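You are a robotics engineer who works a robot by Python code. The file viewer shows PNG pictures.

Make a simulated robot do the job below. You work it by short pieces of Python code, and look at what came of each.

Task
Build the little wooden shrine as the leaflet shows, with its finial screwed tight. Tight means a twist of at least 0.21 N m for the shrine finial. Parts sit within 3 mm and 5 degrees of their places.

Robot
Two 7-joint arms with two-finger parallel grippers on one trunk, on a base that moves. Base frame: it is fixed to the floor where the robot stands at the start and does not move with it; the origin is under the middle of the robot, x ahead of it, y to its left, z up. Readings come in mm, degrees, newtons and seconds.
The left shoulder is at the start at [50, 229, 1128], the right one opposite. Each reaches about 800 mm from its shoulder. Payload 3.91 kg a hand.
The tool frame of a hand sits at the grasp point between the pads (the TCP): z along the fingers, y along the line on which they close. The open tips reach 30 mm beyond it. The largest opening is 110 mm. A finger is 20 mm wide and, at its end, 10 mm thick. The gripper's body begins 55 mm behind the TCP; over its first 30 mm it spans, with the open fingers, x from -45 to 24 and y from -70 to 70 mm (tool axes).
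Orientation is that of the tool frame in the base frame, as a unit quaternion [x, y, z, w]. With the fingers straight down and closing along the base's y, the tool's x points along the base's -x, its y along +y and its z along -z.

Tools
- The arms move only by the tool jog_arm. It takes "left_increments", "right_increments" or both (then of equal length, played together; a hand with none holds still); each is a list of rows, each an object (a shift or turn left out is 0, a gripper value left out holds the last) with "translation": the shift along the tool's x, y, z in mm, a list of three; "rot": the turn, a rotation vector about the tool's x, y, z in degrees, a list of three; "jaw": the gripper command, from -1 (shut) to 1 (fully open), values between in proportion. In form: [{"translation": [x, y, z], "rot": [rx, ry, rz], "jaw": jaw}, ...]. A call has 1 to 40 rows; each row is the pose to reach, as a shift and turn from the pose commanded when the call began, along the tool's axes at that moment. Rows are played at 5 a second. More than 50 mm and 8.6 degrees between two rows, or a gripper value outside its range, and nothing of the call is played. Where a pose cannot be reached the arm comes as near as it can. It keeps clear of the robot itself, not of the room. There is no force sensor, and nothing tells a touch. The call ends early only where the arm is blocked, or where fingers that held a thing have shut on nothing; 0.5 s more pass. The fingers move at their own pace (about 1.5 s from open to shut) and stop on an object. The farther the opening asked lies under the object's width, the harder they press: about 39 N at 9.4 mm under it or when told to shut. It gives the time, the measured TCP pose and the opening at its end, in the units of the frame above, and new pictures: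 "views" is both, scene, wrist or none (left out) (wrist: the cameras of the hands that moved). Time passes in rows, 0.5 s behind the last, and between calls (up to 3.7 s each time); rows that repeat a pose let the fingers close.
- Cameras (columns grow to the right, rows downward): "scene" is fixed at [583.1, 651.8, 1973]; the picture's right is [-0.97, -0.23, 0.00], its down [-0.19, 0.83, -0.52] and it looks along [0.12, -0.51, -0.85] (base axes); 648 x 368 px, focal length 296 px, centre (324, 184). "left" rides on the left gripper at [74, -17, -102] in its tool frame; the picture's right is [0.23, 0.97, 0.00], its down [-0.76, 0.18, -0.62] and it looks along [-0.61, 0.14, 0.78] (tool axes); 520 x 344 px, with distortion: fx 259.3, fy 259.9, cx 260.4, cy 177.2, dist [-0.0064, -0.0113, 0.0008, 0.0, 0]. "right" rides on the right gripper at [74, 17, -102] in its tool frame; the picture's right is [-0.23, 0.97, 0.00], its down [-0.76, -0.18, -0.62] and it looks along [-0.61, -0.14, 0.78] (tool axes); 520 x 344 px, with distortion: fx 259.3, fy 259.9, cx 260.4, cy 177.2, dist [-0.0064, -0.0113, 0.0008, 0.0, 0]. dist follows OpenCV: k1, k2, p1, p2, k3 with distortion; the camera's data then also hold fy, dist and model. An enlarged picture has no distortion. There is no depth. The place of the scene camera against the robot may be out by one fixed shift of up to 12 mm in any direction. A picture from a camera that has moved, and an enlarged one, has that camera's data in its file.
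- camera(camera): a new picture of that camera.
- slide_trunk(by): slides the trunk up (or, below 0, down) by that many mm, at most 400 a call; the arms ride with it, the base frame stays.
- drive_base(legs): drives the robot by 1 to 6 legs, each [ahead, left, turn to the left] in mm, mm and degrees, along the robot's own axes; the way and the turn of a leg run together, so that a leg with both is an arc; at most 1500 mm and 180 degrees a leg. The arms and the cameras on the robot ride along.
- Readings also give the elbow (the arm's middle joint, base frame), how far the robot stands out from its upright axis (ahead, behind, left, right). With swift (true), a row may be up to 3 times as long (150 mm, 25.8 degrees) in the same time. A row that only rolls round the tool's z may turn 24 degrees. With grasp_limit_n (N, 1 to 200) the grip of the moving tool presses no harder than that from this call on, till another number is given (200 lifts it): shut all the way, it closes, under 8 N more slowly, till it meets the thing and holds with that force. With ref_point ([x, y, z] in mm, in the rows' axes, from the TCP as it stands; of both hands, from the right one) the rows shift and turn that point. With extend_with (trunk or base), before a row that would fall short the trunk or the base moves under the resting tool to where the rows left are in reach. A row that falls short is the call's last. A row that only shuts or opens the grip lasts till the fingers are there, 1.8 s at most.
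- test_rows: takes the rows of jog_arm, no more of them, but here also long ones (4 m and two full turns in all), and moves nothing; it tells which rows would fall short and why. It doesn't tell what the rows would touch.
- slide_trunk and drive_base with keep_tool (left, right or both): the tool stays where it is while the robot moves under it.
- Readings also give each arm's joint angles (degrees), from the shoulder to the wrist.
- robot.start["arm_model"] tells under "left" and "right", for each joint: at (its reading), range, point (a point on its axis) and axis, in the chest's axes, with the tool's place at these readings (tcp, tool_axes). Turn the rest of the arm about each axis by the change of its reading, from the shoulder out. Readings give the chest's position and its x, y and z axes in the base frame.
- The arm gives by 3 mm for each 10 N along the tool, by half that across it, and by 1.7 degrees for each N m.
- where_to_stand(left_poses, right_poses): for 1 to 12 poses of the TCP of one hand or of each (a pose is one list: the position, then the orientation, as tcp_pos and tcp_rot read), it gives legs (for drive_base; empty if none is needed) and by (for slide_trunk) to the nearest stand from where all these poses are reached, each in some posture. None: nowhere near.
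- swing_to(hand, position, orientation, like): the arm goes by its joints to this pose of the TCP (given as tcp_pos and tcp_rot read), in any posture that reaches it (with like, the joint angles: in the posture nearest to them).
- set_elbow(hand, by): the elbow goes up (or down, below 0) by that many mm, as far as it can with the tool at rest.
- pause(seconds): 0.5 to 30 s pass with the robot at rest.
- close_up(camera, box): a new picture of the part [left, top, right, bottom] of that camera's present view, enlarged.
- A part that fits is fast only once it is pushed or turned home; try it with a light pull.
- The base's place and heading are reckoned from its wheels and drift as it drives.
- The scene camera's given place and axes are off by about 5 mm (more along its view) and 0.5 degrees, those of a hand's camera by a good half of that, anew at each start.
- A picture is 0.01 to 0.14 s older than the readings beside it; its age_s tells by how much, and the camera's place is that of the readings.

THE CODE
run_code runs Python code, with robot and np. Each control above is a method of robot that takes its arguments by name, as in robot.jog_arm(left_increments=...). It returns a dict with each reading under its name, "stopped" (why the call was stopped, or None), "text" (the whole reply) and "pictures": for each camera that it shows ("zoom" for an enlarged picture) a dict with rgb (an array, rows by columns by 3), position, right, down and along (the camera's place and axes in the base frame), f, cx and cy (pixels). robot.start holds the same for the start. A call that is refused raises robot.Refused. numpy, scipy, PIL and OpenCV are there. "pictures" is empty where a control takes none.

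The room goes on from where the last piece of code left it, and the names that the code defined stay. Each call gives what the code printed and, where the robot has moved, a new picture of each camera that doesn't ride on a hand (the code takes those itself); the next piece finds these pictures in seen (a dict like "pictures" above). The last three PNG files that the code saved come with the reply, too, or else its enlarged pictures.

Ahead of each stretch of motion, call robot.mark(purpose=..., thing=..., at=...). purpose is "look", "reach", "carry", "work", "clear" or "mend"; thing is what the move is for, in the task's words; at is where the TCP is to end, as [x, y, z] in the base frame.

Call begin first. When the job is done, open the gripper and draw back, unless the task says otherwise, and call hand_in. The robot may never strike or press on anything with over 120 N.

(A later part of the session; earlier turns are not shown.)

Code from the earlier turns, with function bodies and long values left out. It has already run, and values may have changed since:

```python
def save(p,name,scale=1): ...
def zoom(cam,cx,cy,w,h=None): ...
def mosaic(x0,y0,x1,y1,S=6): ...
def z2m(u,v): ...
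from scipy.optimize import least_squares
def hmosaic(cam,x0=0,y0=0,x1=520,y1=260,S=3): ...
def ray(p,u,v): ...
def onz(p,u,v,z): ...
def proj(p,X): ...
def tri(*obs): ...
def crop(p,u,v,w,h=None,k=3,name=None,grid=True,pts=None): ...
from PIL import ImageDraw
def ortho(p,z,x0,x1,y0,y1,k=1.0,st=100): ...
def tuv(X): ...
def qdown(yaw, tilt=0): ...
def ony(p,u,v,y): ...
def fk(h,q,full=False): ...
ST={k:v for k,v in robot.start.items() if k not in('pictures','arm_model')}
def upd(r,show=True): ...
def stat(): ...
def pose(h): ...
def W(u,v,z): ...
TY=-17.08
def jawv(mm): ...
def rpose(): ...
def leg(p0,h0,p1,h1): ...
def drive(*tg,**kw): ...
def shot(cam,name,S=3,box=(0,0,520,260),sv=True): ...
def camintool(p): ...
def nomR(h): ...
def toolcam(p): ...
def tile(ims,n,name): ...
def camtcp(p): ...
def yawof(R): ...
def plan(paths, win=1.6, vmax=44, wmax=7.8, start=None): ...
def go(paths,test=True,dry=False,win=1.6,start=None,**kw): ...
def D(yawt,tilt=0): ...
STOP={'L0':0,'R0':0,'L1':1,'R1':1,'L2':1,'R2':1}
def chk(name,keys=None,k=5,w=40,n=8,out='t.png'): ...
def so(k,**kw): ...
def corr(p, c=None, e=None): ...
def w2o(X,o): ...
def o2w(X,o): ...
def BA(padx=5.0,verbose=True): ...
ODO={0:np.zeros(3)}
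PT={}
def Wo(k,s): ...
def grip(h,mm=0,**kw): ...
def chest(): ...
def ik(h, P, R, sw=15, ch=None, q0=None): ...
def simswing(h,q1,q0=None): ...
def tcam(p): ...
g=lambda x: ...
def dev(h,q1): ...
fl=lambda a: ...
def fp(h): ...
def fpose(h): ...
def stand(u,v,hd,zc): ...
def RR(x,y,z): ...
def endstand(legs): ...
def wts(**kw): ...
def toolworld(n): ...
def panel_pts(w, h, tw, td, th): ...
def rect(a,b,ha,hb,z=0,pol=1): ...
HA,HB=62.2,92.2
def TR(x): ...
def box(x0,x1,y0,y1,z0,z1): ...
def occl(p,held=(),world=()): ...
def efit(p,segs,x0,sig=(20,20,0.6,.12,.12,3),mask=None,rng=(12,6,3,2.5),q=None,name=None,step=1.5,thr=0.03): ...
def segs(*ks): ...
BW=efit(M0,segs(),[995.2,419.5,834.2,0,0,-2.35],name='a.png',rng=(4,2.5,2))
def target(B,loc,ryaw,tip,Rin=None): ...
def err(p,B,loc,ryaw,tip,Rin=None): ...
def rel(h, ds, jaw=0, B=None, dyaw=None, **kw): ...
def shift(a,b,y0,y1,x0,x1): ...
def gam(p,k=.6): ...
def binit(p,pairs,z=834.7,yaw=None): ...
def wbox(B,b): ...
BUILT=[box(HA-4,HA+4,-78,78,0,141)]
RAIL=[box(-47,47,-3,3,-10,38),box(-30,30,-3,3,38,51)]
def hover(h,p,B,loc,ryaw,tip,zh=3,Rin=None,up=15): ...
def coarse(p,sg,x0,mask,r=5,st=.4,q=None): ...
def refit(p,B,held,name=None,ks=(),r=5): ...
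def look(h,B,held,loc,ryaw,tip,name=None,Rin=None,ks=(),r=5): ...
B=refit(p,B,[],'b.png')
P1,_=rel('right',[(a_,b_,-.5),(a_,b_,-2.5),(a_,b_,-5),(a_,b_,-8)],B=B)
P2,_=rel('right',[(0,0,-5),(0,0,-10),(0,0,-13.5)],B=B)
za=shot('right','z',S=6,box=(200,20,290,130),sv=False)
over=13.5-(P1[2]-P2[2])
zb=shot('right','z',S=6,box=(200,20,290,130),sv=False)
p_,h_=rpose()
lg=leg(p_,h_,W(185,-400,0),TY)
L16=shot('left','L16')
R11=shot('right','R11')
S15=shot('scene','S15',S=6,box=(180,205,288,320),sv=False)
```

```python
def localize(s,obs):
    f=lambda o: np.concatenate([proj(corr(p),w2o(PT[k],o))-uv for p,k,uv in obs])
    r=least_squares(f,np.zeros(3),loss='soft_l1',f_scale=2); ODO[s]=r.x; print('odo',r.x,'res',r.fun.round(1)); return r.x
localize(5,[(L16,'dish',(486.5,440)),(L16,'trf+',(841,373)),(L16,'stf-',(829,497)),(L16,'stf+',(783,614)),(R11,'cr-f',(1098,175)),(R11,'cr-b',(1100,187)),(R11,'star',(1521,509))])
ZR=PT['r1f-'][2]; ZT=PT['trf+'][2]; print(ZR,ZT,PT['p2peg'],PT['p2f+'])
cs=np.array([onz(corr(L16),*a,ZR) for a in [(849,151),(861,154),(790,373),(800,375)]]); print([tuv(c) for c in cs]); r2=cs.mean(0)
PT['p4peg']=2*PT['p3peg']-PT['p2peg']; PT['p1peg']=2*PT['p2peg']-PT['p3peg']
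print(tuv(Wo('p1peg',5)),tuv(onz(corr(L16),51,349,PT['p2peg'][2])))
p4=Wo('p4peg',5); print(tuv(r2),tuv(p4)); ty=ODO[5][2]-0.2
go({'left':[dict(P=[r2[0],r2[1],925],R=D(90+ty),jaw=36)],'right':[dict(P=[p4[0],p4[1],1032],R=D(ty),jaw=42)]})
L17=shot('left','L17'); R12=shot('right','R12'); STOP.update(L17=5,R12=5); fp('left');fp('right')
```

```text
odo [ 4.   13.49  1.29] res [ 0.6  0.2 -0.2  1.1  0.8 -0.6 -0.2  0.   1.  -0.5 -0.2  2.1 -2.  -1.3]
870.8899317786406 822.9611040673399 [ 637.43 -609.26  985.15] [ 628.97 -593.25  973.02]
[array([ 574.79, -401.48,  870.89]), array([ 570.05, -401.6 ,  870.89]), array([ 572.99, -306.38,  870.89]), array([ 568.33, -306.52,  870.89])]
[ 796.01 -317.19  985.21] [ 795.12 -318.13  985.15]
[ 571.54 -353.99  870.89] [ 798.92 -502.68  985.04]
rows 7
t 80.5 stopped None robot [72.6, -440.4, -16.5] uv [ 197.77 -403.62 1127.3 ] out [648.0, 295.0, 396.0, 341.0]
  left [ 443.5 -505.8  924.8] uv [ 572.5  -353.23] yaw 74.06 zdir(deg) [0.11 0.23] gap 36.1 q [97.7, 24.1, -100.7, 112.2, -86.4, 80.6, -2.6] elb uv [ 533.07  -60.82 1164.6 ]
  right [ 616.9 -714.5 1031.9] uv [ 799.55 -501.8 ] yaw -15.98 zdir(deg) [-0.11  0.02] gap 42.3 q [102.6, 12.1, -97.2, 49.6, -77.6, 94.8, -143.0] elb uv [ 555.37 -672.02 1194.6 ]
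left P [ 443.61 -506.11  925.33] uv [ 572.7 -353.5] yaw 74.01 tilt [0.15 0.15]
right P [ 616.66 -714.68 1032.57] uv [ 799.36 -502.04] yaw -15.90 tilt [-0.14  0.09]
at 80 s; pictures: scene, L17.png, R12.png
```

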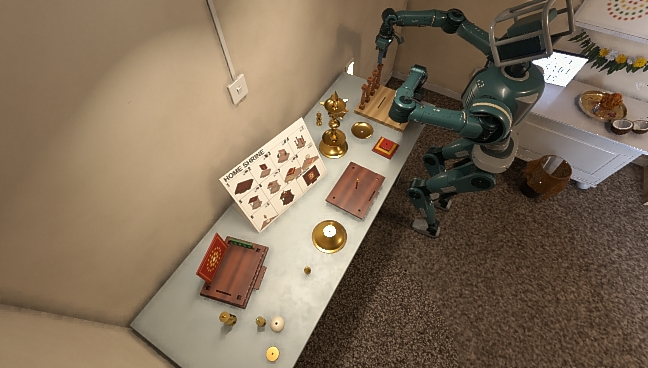

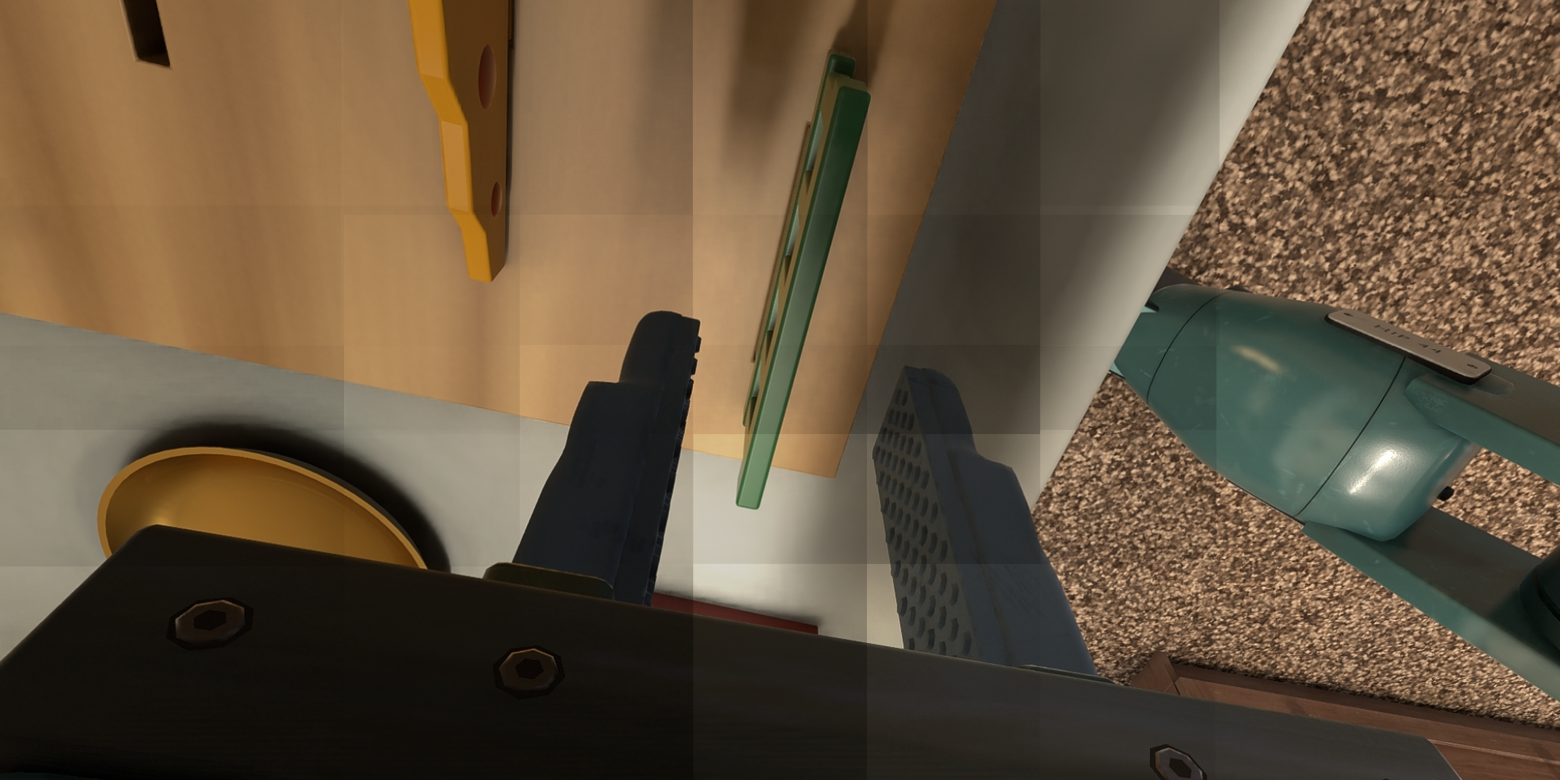

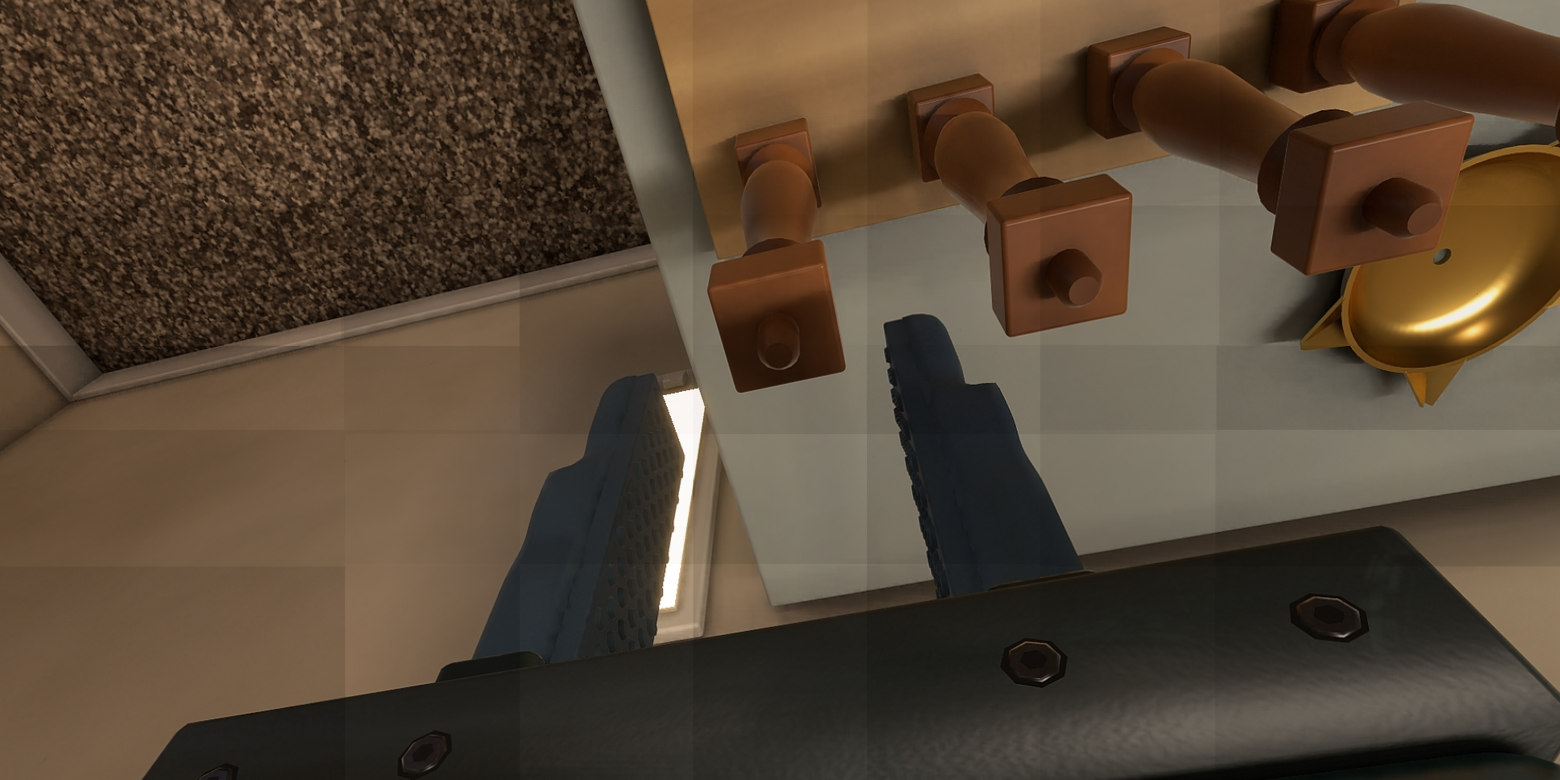

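```python
ZC=PT['p2f+'][2]
def quad(p,pts,z):
    X=np.array([onz(corr(p),*a,z) for a in pts]); d=np.roll(X,-1,0)-X; c=d[:,0]+1j*d[:,1]
    yaw=np.degrees(np.angle((c**4/np.abs(c)**2).sum()))/4
    print('centre',tuv(X.mean(0)),'sides',np.abs(c),'yaw',yaw); return X.mean(0),yaw
c4,y4=quad(R12,[(707,288),(829,262),(846,371),(737,393)],ZC)
print([tuv(onz(corr(R12),*a,ZT)) for a in [(737,133),(805,117),(907,92),(978,73),(922,183)]])
r2,y2=quad(L17,[(840,89),(871,95),(758,510),(736,506)],ZR)
go({'left':[dict(P=[r2[0],r2[1],900],R=qdown(y2+90),jaw=36,v=30),dict(P=[r2[0],r2[1],861],v=18)],'right':[dict(P=[c4[0],c4[1],1010],R=qdown(y4),jaw=42,v=30),dict(P=[c4[0],c4[1],968],v=18)]},start={'left':camtcp(L17),'right':camtcp(R12)})
L18=shot('left','L18',sv=False); R13=shot('right','R13',sv=False); fp('left');fp('right')
def ov(p,boxes,u=780,v=330,w=420,h=660,k=2,q=None):
    im=crop(p,u,v,w,h,k=k); d=ImageDraw.Draw(im); t=q or tcam(p); o=np.array([int(u-w/2),int(v-h/2)])
    for b in boxes:
        uv=(proj(t,b)+.5-o)*k
        for i in range(8):
            for j in (1,2,4):
                if not i&j: d.line([tuple(uv[i]),tuple(uv[i|j])],fill=(0,255,255))
    return im
PIL=[box(-13,13,-13,13,-5,9),box(-13,13,-13,13,125,145)]
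tile([ov(L18,RAIL[:1]),ov(R13,PIL)],2,'t.png')
```

```text
centre [ 799.19 -502.04  973.02] sides [26.61 25.66 25.97 25.86] yaw -16.947953679033915
[array([ 786.19, -514.98,  822.96]), array([ 786.17, -489.65,  822.96]), array([ 785.81, -452.67,  822.96]), array([ 785.08, -427.64,  822.96]), array([ 817.44, -450.36,  822.96])]
centre [ 572.49 -353.59  870.89] sides [ 5.57 93.94  5.58 93.64] yaw -16.069428286444975
rows 5
t 82.0 stopped None robot [72.7, -440.4, -16.5] uv [ 197.82 -402.76 1126.2 ] out [647.0, 295.0, 393.0, 352.0]
  left [ 441.6 -505.5  858.5] uv [ 570.59 -353.5 ] yaw 73.99 zdir(deg) [-0.25 -0.05] gap 36.1 q [91.8, 22.8, -106.5, 110.2, -93.7, 74.6, -2.2] elb uv [ 533.84  -66.02 1131.  ]
  right [ 615.9 -715.8  967. ] uv [ 798.97 -503.34] yaw -17.14 zdir(deg) [ 0.23 -0.03] gap 42.3 q [97.1, 13.8, -98.9, 53.6, -80.4, 88.3, -139.9] elb uv [ 554.82 -680.46 1162.4 ]
left P [ 442.48 -504.83  858.96] uv [ 571.24 -352.6 ] yaw 73.94 tilt [-0.28  0.01]
right P [ 615.55 -715.77  967.12] uv [ 798.62 -503.41] yaw -17.10 tilt [ 0.22 -0.1 ]
at 82 s; pictures: scene, t.png
```

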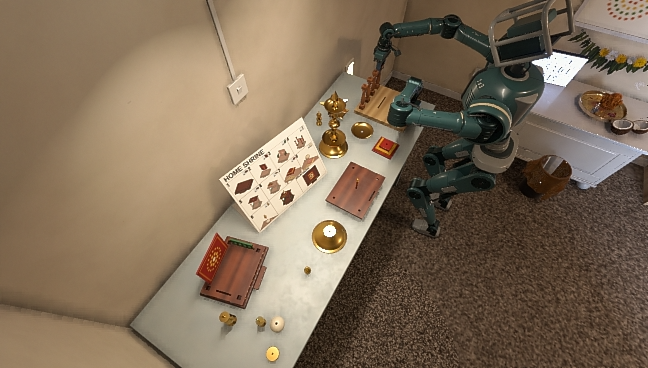

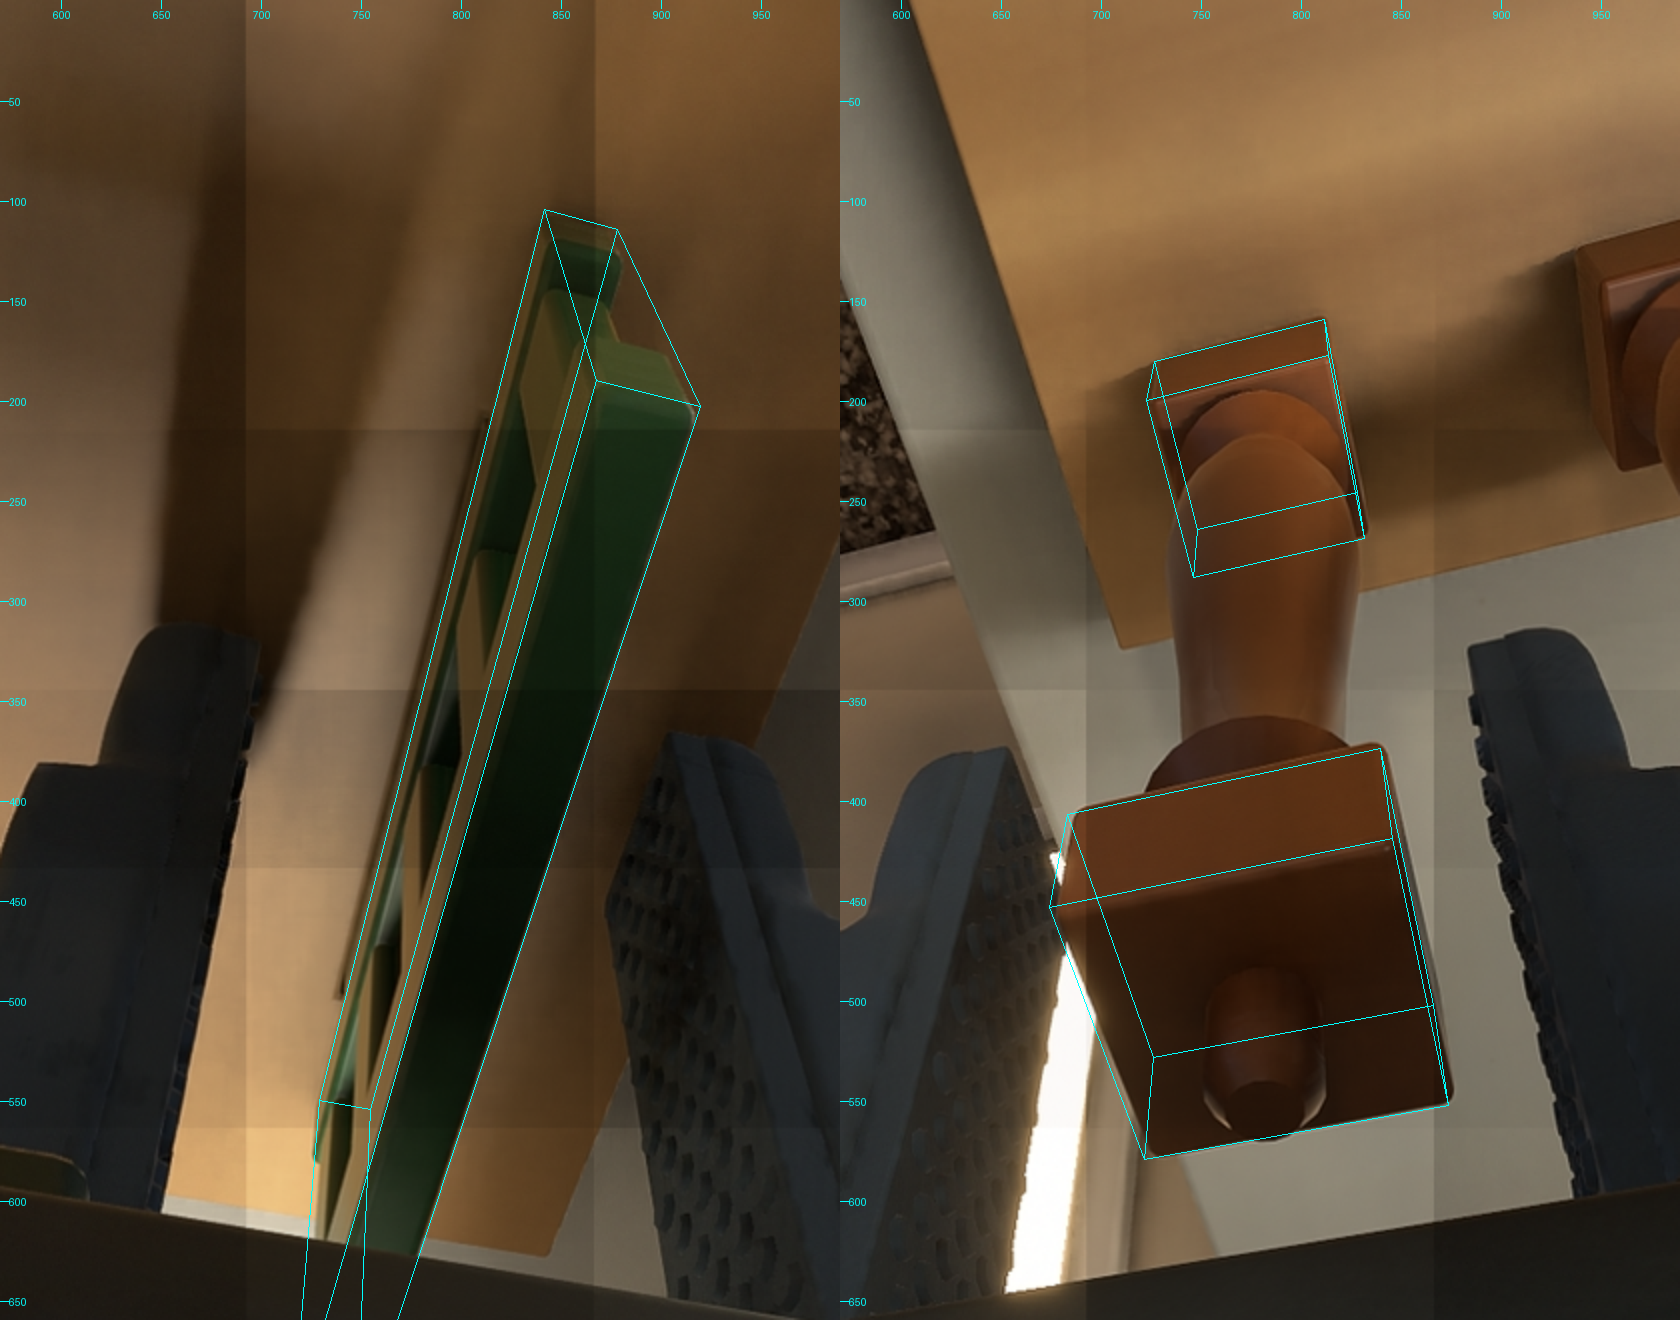

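```python
r=robot.jog_arm(left_increments=[{'jaw':-1}]*3,right_increments=[{'jaw':-1}]*3); upd(r)
L19=shot('left','L19',sv=False); R14=shot('right','R14',sv=False); zl=fp('left')[0][2]; zr_=fp('right')[0][2]
robot.mark(purpose='carry',thing='side rail and pillar',at=[999,512,872])
go({'left':[dict(d=[0,0,16],v=7,jaw=0),dict(d=[0,0,20],v=20)],'right':[dict(d=[0,0,16],v=7,jaw=0),dict(d=[0,0,20],v=20)]})
L20=shot('left','L20',sv=False); R15=shot('right','R15',sv=False)
tile([ov(L19,RAIL[:1],w=260,k=1.6),ov(L20,RAIL,w=260,k=1.6),ov(R14,PIL,w=260,k=1.6),ov(R15,PIL,w=260,k=1.6)],4,'t.png')
```

```text
t 83.3 stopped None robot [72.7, -440.4, -16.5] uv [ 197.79 -402.67 1126.2 ] out [647.0, 295.0, 392.0, 352.0]
  left [ 441.6 -505.8  858.5] uv [ 570.68 -353.79] yaw 73.99 zdir(deg) [-0.25 -0.05] gap 4.9 q [91.8, 22.7, -106.5, 110.1, -93.7, 74.6, -2.2] elb uv [ 533.84  -66.02 1131.  ]
  right [ 615.8 -715.8  967.1] uv [ 798.88 -503.37] yaw -17.14 zdir(deg) [ 0.23 -0.03] gap 25.5 q [97.1, 13.8, -98.9, 53.7, -80.4, 88.3, -139.9] elb uv [ 554.82 -680.46 1162.4 ]
left P [ 442.5  -505.17  859.02] uv [ 571.35 -352.92] yaw 73.92 tilt [-0.25  0.02]
right P [ 615.49 -715.76  967.22] uv [ 798.57 -503.42] yaw -17.10 tilt [ 0.22 -0.1 ]
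rows 5
t 84.7 stopped None robot [72.7, -440.4, -16.5] uv [ 197.79 -402.67 1126.2 ] out [647.0, 295.0, 395.0, 347.0]
  left [ 441.2 -506.1  894.1] uv [ 570.39 -354.2 ] yaw 74.06 zdir(deg) [-0.25 -0.05] gap 4.9 q [95.1, 23.5, -103.3, 111.6, -89.5, 77.8, -2.4] elb uv [ 531.13  -59.95 1148.2 ]
  right [ 617.1 -714.6 1002.7] uv [ 799.77 -501.84] yaw -17.14 zdir(deg) [ 0.23 -0.03] gap 25.5 q [100.1, 13.1, -97.5, 52.0, -79.2, 91.9, -140.6] elb uv [ 557.18 -677.22 1176.9 ]
at 85 s; pictures: scene, t.png
```

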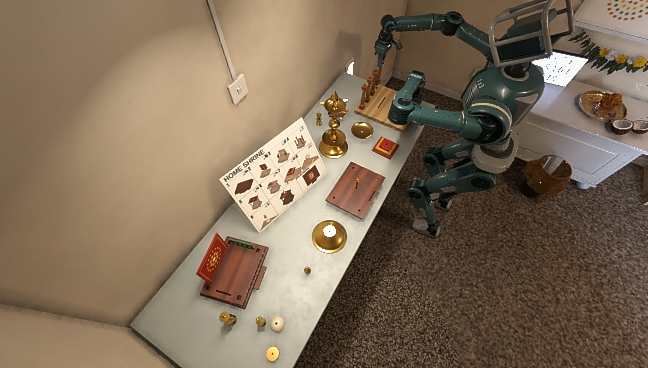

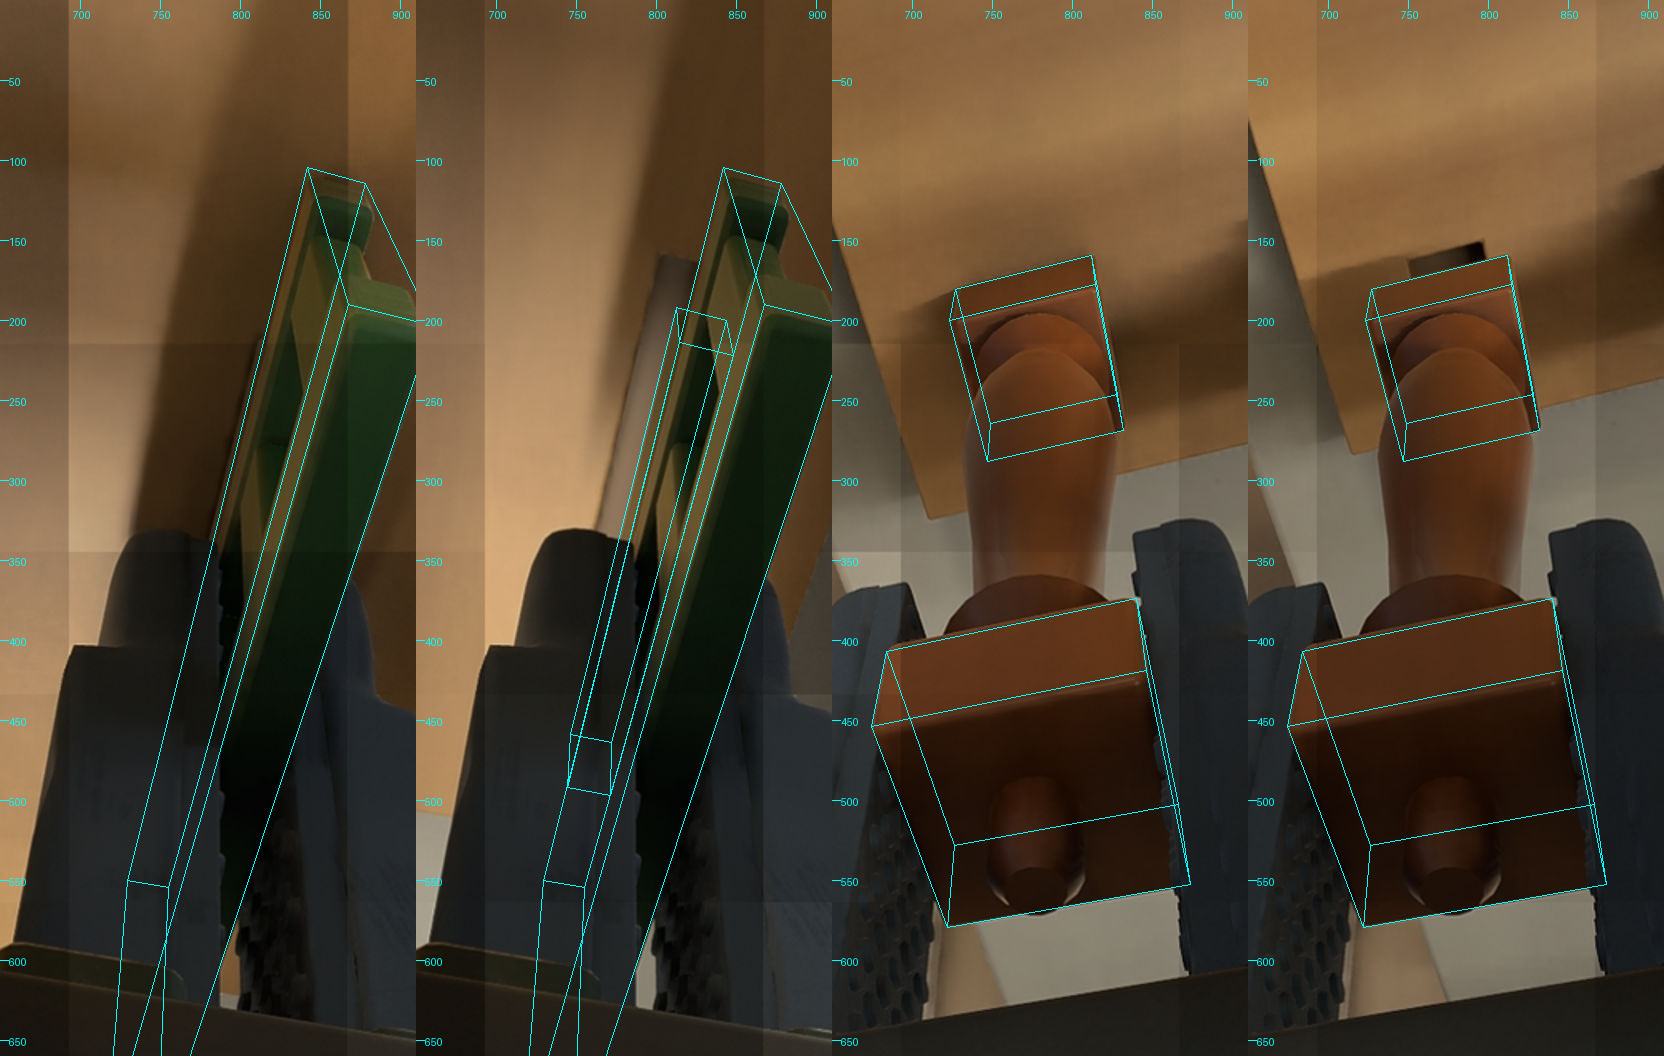

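```python
zsh_l=zl-ZT; zsh_r=zr_-ZT; print(zsh_l,zsh_r)
hd=rpose()[1]
r=go({'left':[dict(d=[0,0,55],jaw=0),dict(P=RR(400,30,1010),R=qdown(hd+11))],'right':[dict(d=[-25,0,55],jaw=0),dict(P=RR(400,-200,1090),R=qdown(hd+11))]})
if r:
    drive((190,590,4.5))
    L21=shot('left','L21'); R16=shot('right','R16'); STOP.update(L21=6,R16=6)
```

```text
36.06303772174897 144.25547311245646
rows 13
t 87.8 stopped None robot [72.7, -440.3, -16.5] uv [ 197.69 -402.7  1126.5 ] out [447.0, 295.0, 377.0, 512.0]
  left [ 461.9 -525.5 1011.7] uv [ 595.87 -366.66] yaw -5.04 zdir(deg) [ 0.22 -0.12] gap 4.9 q [102.4, 21.6, -90.6, 103.9, -78.1, 91.1, -86.6] elb uv [ 531.47  -73.65 1191.3 ]
  right [ 399.8 -746.  1089.8] uv [ 601.27 -595.67] yaw -5.39 zdir(deg) [-0.23 -0.1 ] gap 25.5 q [114.9, 49.4, -91.7, 109.9, -68.7, 100.7, -128.4] elb uv [ 452.31 -850.04 1218.8 ]
legs [[ 39.47 992.1    3.56]]
t 96.8 stopped None robot [361.3, 521.6, -12.9] uv [ 191.97  602.98 1127.1 ] out [448.0, 295.0, 377.0, 512.0]
  left [ 756.9  459.6 1010.7] uv [588.53 661.64] yaw -1.83 zdir(deg) [ 0.23 -0.12] gap 4.9 q [102.3, 21.7, -90.6, 103.9, -78.1, 91.1, -86.7] elb uv [ 505.93  951.56 1188.3 ]
  right [ 705.7  234.3 1089. ] uv [605.76 431.24] yaw -2.18 zdir(deg) [-0.23 -0.22] gap 25.5 q [114.8, 49.3, -91.7, 109.9, -68.8, 100.7, -128.5] elb uv [ 471.75  171.1  1217.7 ]
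at 97 s; pictures: scene, L21.png, R16.png
```

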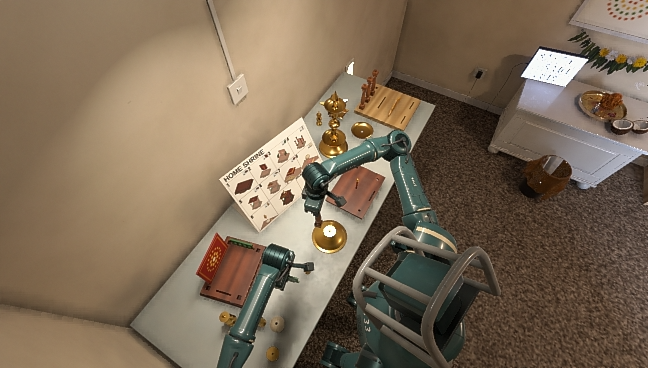

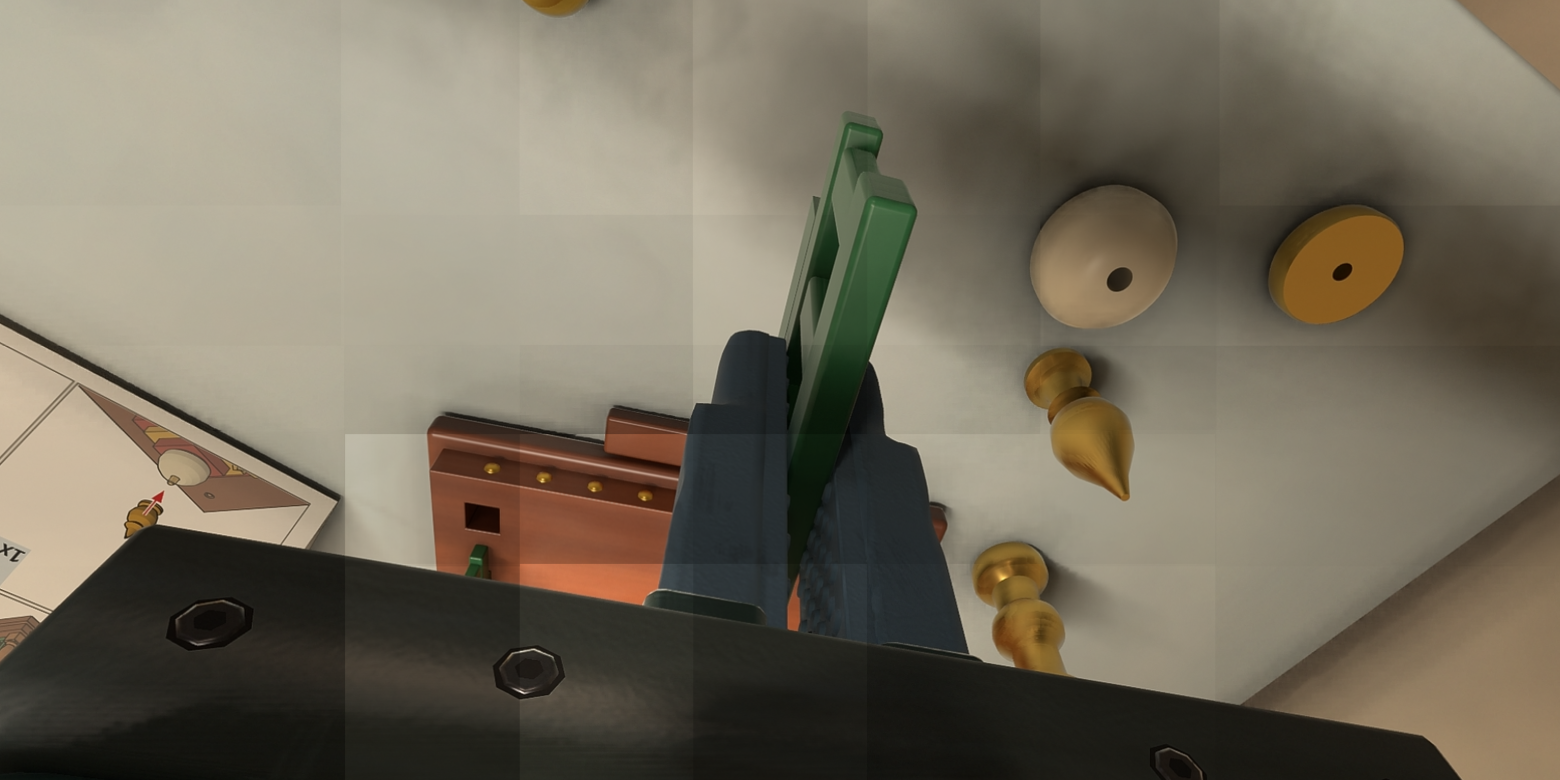

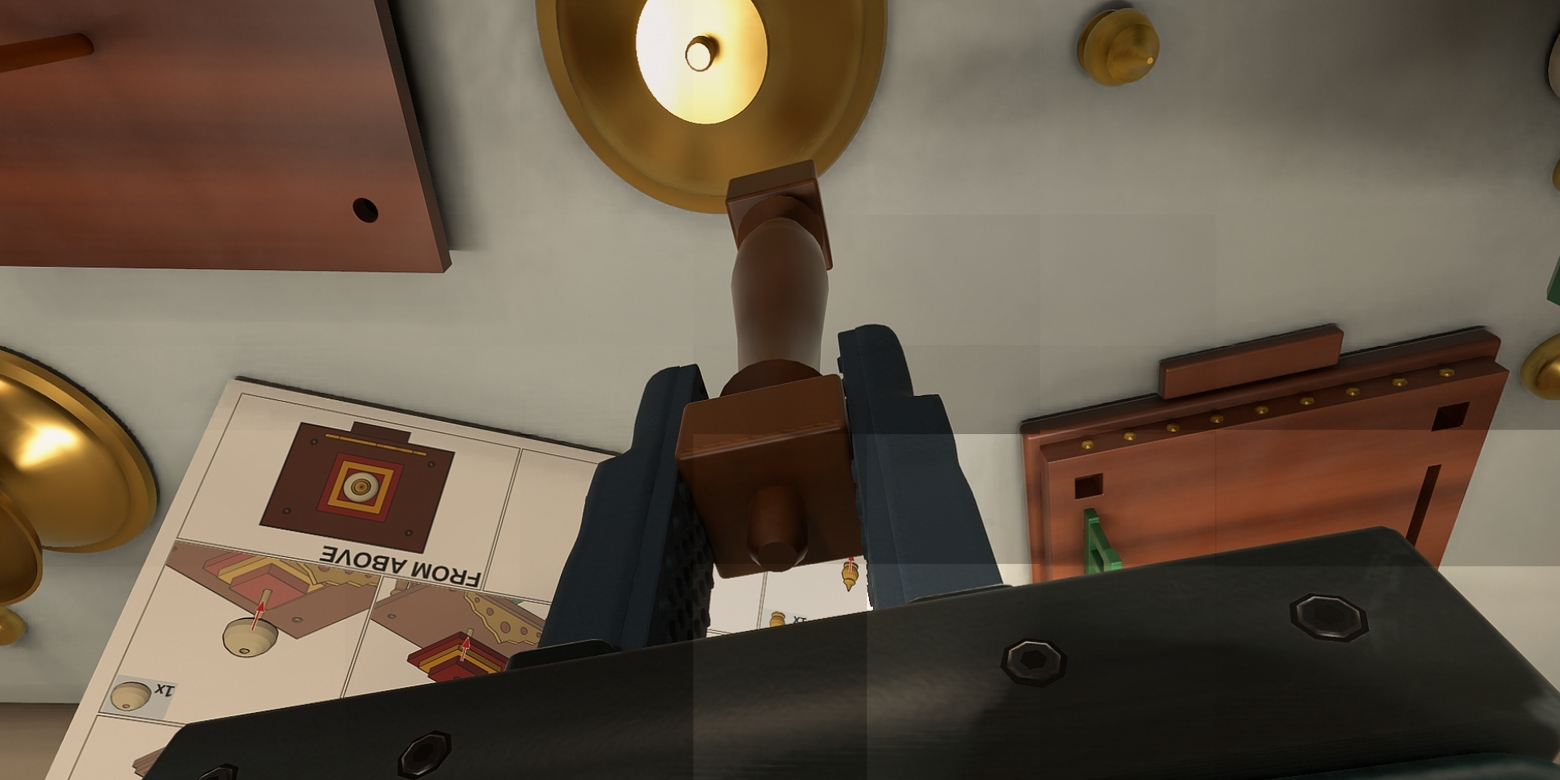

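```python
t,Rb=TR(BW)
for k,a in (('f-',(-HA,-HB,0)),('f+',(-HA,HB,0)),('b-',(HA,-HB,0)),('b+',(HA,HB,0))): PT['H'+k]=t+Rb.apply(a)
localize(6,[(L21,'domeh',(1119.5,279.5)),(L21,'disc',(1342,272)),(L21,'Hf-',(482,518)),(R16,'stud',(698,56)),(R16,'rb+',(365,210)),(R16,'Hf-',(1088.5,486)),(R16,'Hf+',(1451,416))])
def Bo(s): return np.array([*w2o(BW[:3],ODO[s]),0,0,BW[5]+ODO[s][2]])
B=Bo(6); print(B,'true robot',tuv(o2w(np.array(ST['chest position']),ODO[6])),'elbow',tuv(o2w(np.array(ST['left_elbow']),ODO[6])))
zl_=shot('left','z',S=6,box=(230,20,320,130),sv=False); crop(zl_,310,260,260,320,k=3,name='a.png')
loc=np.array([0,HB,0]); tip=np.array([-0.5,0,zsh_l+13]); P,R=target(B,loc+[0,0,20],0,tip); P0,_=fpose('left'); mid=W(735,715,960)
for a,b in ((P0,mid),(mid,P)):
    for s in (.33,.66,1): q,L,e=ik('left',a+(b-a)*s,R,6); print(q,'%.0f'%L,tuv(o2w(e,ODO[6])))
print(ik('right',*target(B,[-HA,-HB,0],0,[0,0,zsh_r]),10))
```

```text
odo [ 5.74 20.16  1.12] res [ 1.7  0.6  2.2  0.8  1.8  0.  -1.3  1.4 -1.4 -0.3 -0.9 -0.8 -2.2  0.2]
[988.79 445.94 834.12   0.     0.    -1.26] true robot [ 203.86  591.81 1127.1 ] elbow [ 524.57  934.2  1188.3 ]
[100.12  21.55 -92.55  94.42 -80.53  90.46 -95.67] 444 [ 527.19  933.87 1178.14]
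[  98.02   20.    -94.16   83.42  -82.36   89.48 -105.25] 482 [ 531.8   926.11 1167.24]
[  95.67   16.52  -95.19   69.39  -83.65   88.58 -115.82] 524 [ 538.92  908.21 1155.2 ]
[  93.74   18.    -96.02   65.28  -84.73   87.09 -121.41] 535 [ 537.4   915.97 1144.64]
[  91.7    18.68  -96.53   59.78  -85.59   85.65 -127.53] 549 [ 536.71  919.52 1133.71]
[  89.47   18.31  -96.73   52.25  -86.16   84.24 -134.59] 565 [ 537.35  917.64 1121.94]
(array([  97.85,    3.88,  -98.  ,   48.75,  -79.2 ,   89.61, -147.35]), np.float64(572.0727901723629), array([ 658.29,  215.7 , 1166.76]))
at 97 s; pictures: a.png
```

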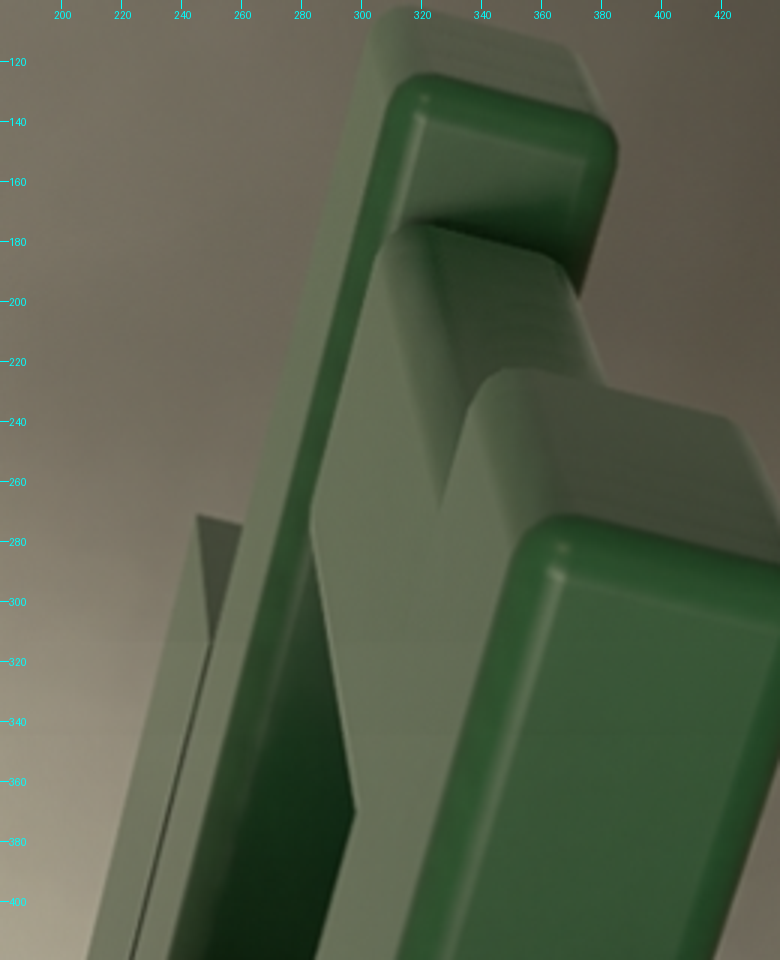

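```python
tl=tcam(zl_); c=onz(tl,244.7,270.5,zsh_l+13); print(c,onz(tl,249.5,313,zsh_l)); tip=np.array([c[0]-29.9,c[1]+2.8,zsh_l+13])
P,R=target(B,loc+[0,0,4],0,tip)
robot.mark(purpose='carry',thing='side rail',at=fl(P-[0,0,17]))
go({'left':[dict(P=P+[-12,-4,28],R=R,jaw=0),dict(P=P+[0,0,8],v=20),dict(P=P,v=8)]})
p,B,e=look('left',B,[box(-47,47,-2,3,-12,36)],loc,0,tip,'b.png',ks=('f+','s+','f-'))
zl_=shot('left','z',S=6,box=(230,20,320,130),sv=False); crop(gam(zl_,.7),220,400,160,340,k=3,name='a.png')
```

```text
[29.94 -2.99 49.06] [30.05 -3.   36.06]
rows 10
t 99.0 stopped None robot [361.3, 521.6, -12.9] uv [ 191.89  602.54 1127.2 ] out [657.0, 295.0, 373.0, 512.0]
  left [990.4 539.  888.5] uv [788.41 806.11] yaw -1.26 zdir(deg) [-0.   -0.11] gap 4.9 q [87.4, 18.4, -95.7, 51.9, -87.8, 83.2, -135.1] elb uv [ 518.93  937.88 1111.1 ]
  right [ 705.5  233.9 1089. ] uv [605.69 430.79] yaw -2.18 zdir(deg) [-0.23 -0.22] gap 25.5 q [114.8, 49.3, -91.7, 109.9, -68.8, 100.7, -128.4] elb uv [ 471.75  171.1  1217.7 ]
fit [987.14 445.11 834.59  -0.    -0.    -1.36] n 35 med 0.25
tip error (a,b,z) [0.73 1.87 4.58] yaw err -0.07 tilt [-0.18 -0.16]
at 99 s; pictures: scene, b.png, a.png
```

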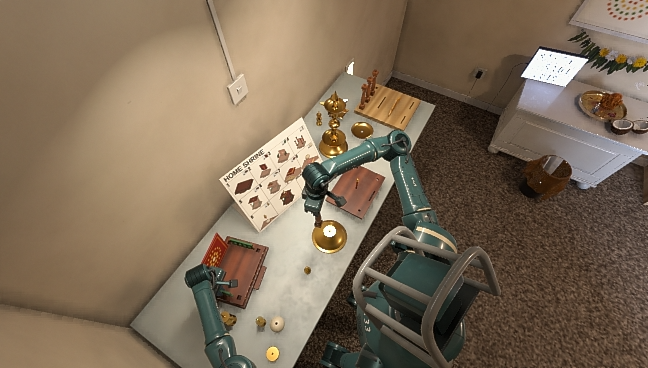

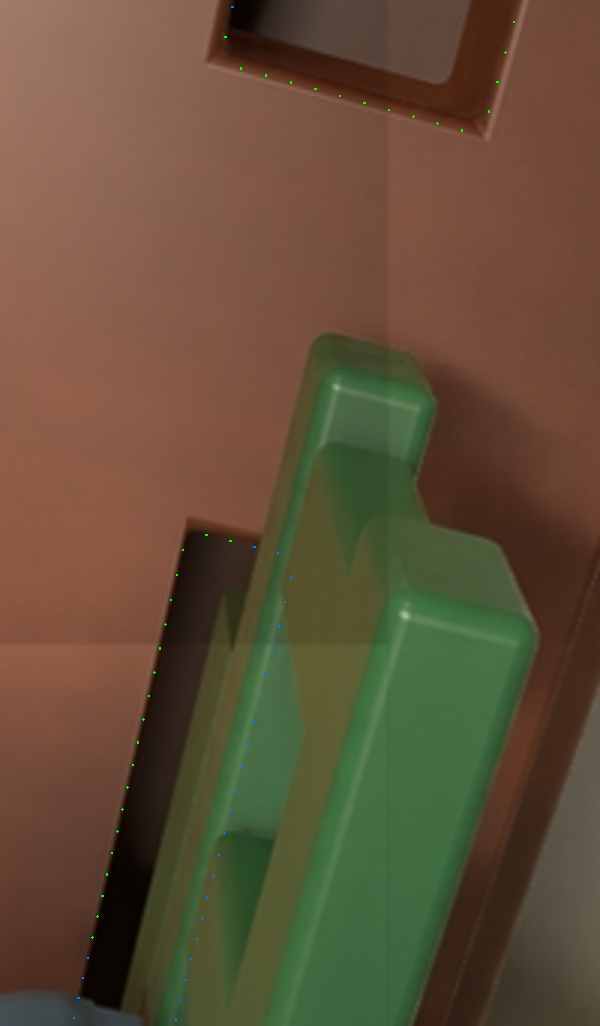

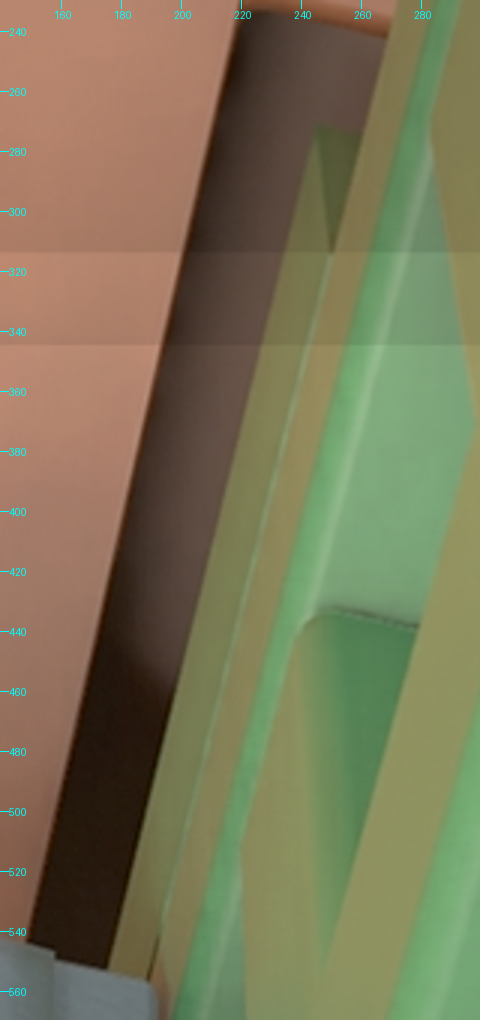

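```python
s0,s1=onz(tl,219,224,tip[2]+4.6),onz(tl,147.5,543,tip[2]+4.6); print(s0,s1,c)
a_=-((s0-c)[0]-0.8); b_=((s0+s1)/2-c)[1]+0.6; print(a_,b_)
def enter(h,a_,b_,zh,B,dyaw=0,depth=5):
    P0,_=fpose(h); zs=[min(1.5,zh/3),max(zh-1,zh/2),zh+1.5,zh+depth]
    P1,_=rel(h,[(a_,b_,-z,dyaw) for z in zs],B=B); lag=zs[-1]-(P0[2]-P1[2]); print('lag %.1f'%lag); return P1,lag
def press(h,left,B,over=4):
    P1,_=fpose(h); T=left+over
    P2,_=rel(h,[(0,0,-T*.4),(0,0,-T*.75),(0,0,-T)],B=B); o=T-(P1[2]-P2[2]); print('went %.1f over %.1f'%(P1[2]-P2[2],o)); return P2,o
P1,lag=enter('left',a_,b_,4.6,B)
if lag<2:
    robot.mark(purpose='work',thing='side rail',at=fl(P1-[0,0,8]))
    P2,over=press('left',8,B); print('shoulder z',P2[2]-zsh_l)
zb=shot('left','z',S=6,box=(230,20,320,130),sv=False); crop(gam(zb,.7),280,330,260,480,k=2,name='a.png')
```

```text
[32.16 -5.88 53.66] [ 0.16 -5.59 53.66] [29.94 -2.99 49.06]
-1.4268965065092558 -2.142652459945094
t 100.2 stopped None gap 4.9
left P [989.42 536.69 876.46] uv [788.15 803.62] yaw -1.30 tilt [-0.13 -0.05]
lag -2.3
t 101.0 stopped None gap 4.9
left P [989.23 536.33 870.81] uv [788.07 803.22] yaw -1.28 tilt [ 0.03 -0.14]
went 5.7 over 6.3
shoulder z 834.747674997576
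at 101 s; pictures: scene, a.png
```

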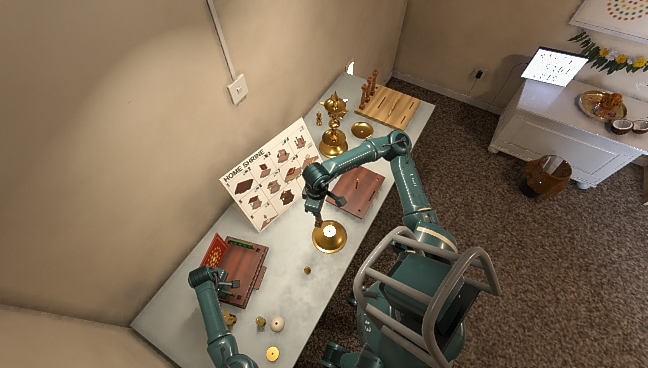

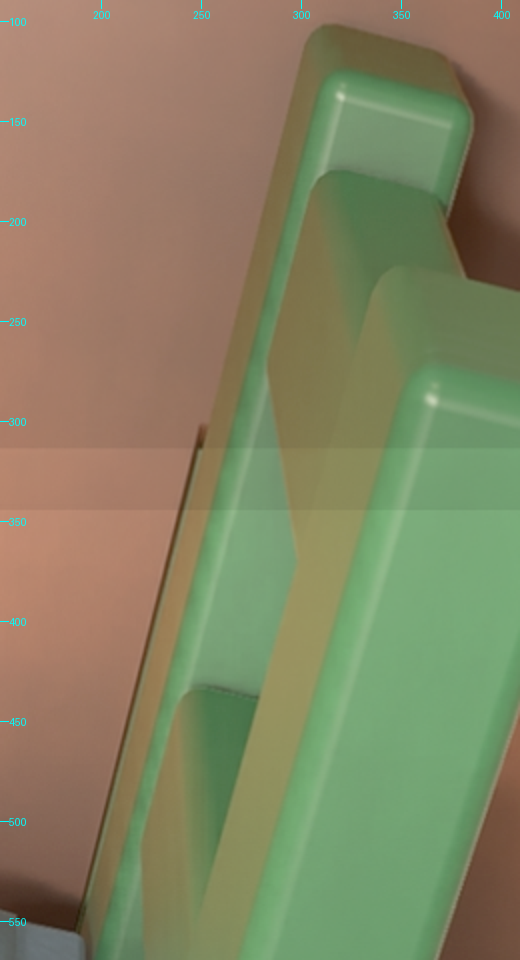

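```python
def release(h,over,gap,B):
    return rel(h,[(0,0,over-1)]*3,jaw=[0,gap,gap],B=B)
robot.mark(purpose='clear',thing='side rail',at=fl(RR(385,50,1060)))
release('left',over,42,B); BUILT.append(box(-47,47,HB-3.5,HB+3.5,0,48))
loc=np.array([-HA,-HB,0]); tip=np.array([0,0,zsh_r+13]); P,R=target(B,loc+[0,0,55],0,tip)
robot.mark(purpose='carry',thing='pillar',at=fl(P-[0,0,68]))
go({'left':[dict(d=[-8,0,70],jaw=42),dict(P=RR(385,50,1060))],'right':[dict(jaw=0),dict(P=P+[-6,0,0],R=R)]})
PIL=[box(-13,13,-13,13,-6,zsh_r)]
p,B,e=look('right',B,PIL,loc,0,tip,'b.png'); save(p,'a.png')
zr=shot('right','z',S=6,box=(215,40,305,200),sv=False); ov(gam(zr,.7),[box(-13,13,-13,13,zsh_r-150,zsh_r-134),box(-13,13,-13,13,zsh_r-22,zsh_r)],270,480,540,960,1.5).save('t.png')
```

```text
t 102.1 stopped None gap 41.8
left P [988.22 536.88 869.59] uv [786.95 803.45] yaw -1.29 tilt [-0.05 -0.09]
rows 9
t 104.4 stopped None robot [361.3, 521.6, -12.9] uv [ 193.3   601.71 1126.1 ] out [628.0, 295.0, 397.0, 296.0]
  left [ 750.6  480.8 1062. ] uv [576.28 680.05] yaw -1.26 zdir(deg) [ 0.23 -0.12] gap 41.8 q [107.8, 25.0, -87.1, 105.3, -71.8, 95.5, -86.8] elb uv [ 491.15  967.32 1217.4 ]
  right [ 917.4  353.8 1046. ] uv [773.03 607.64] yaw -1.26 zdir(deg) [-0.   -0.11] gap 25.5 q [103.6, 3.9, -94.4, 47.8, -77.6, 96.5, -147.5] elb uv [ 557.99  397.73 1197.6 ]
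fit [985.84 446.47 834.36   0.01  -0.03  -1.07] n 118 med 0.22
tip error (a,b,z) [-6.05 -0.19 54.61] yaw err -0.13 tilt [0.07 0.02]
at 104 s; pictures: scene, b.png, a.png, t.png
```

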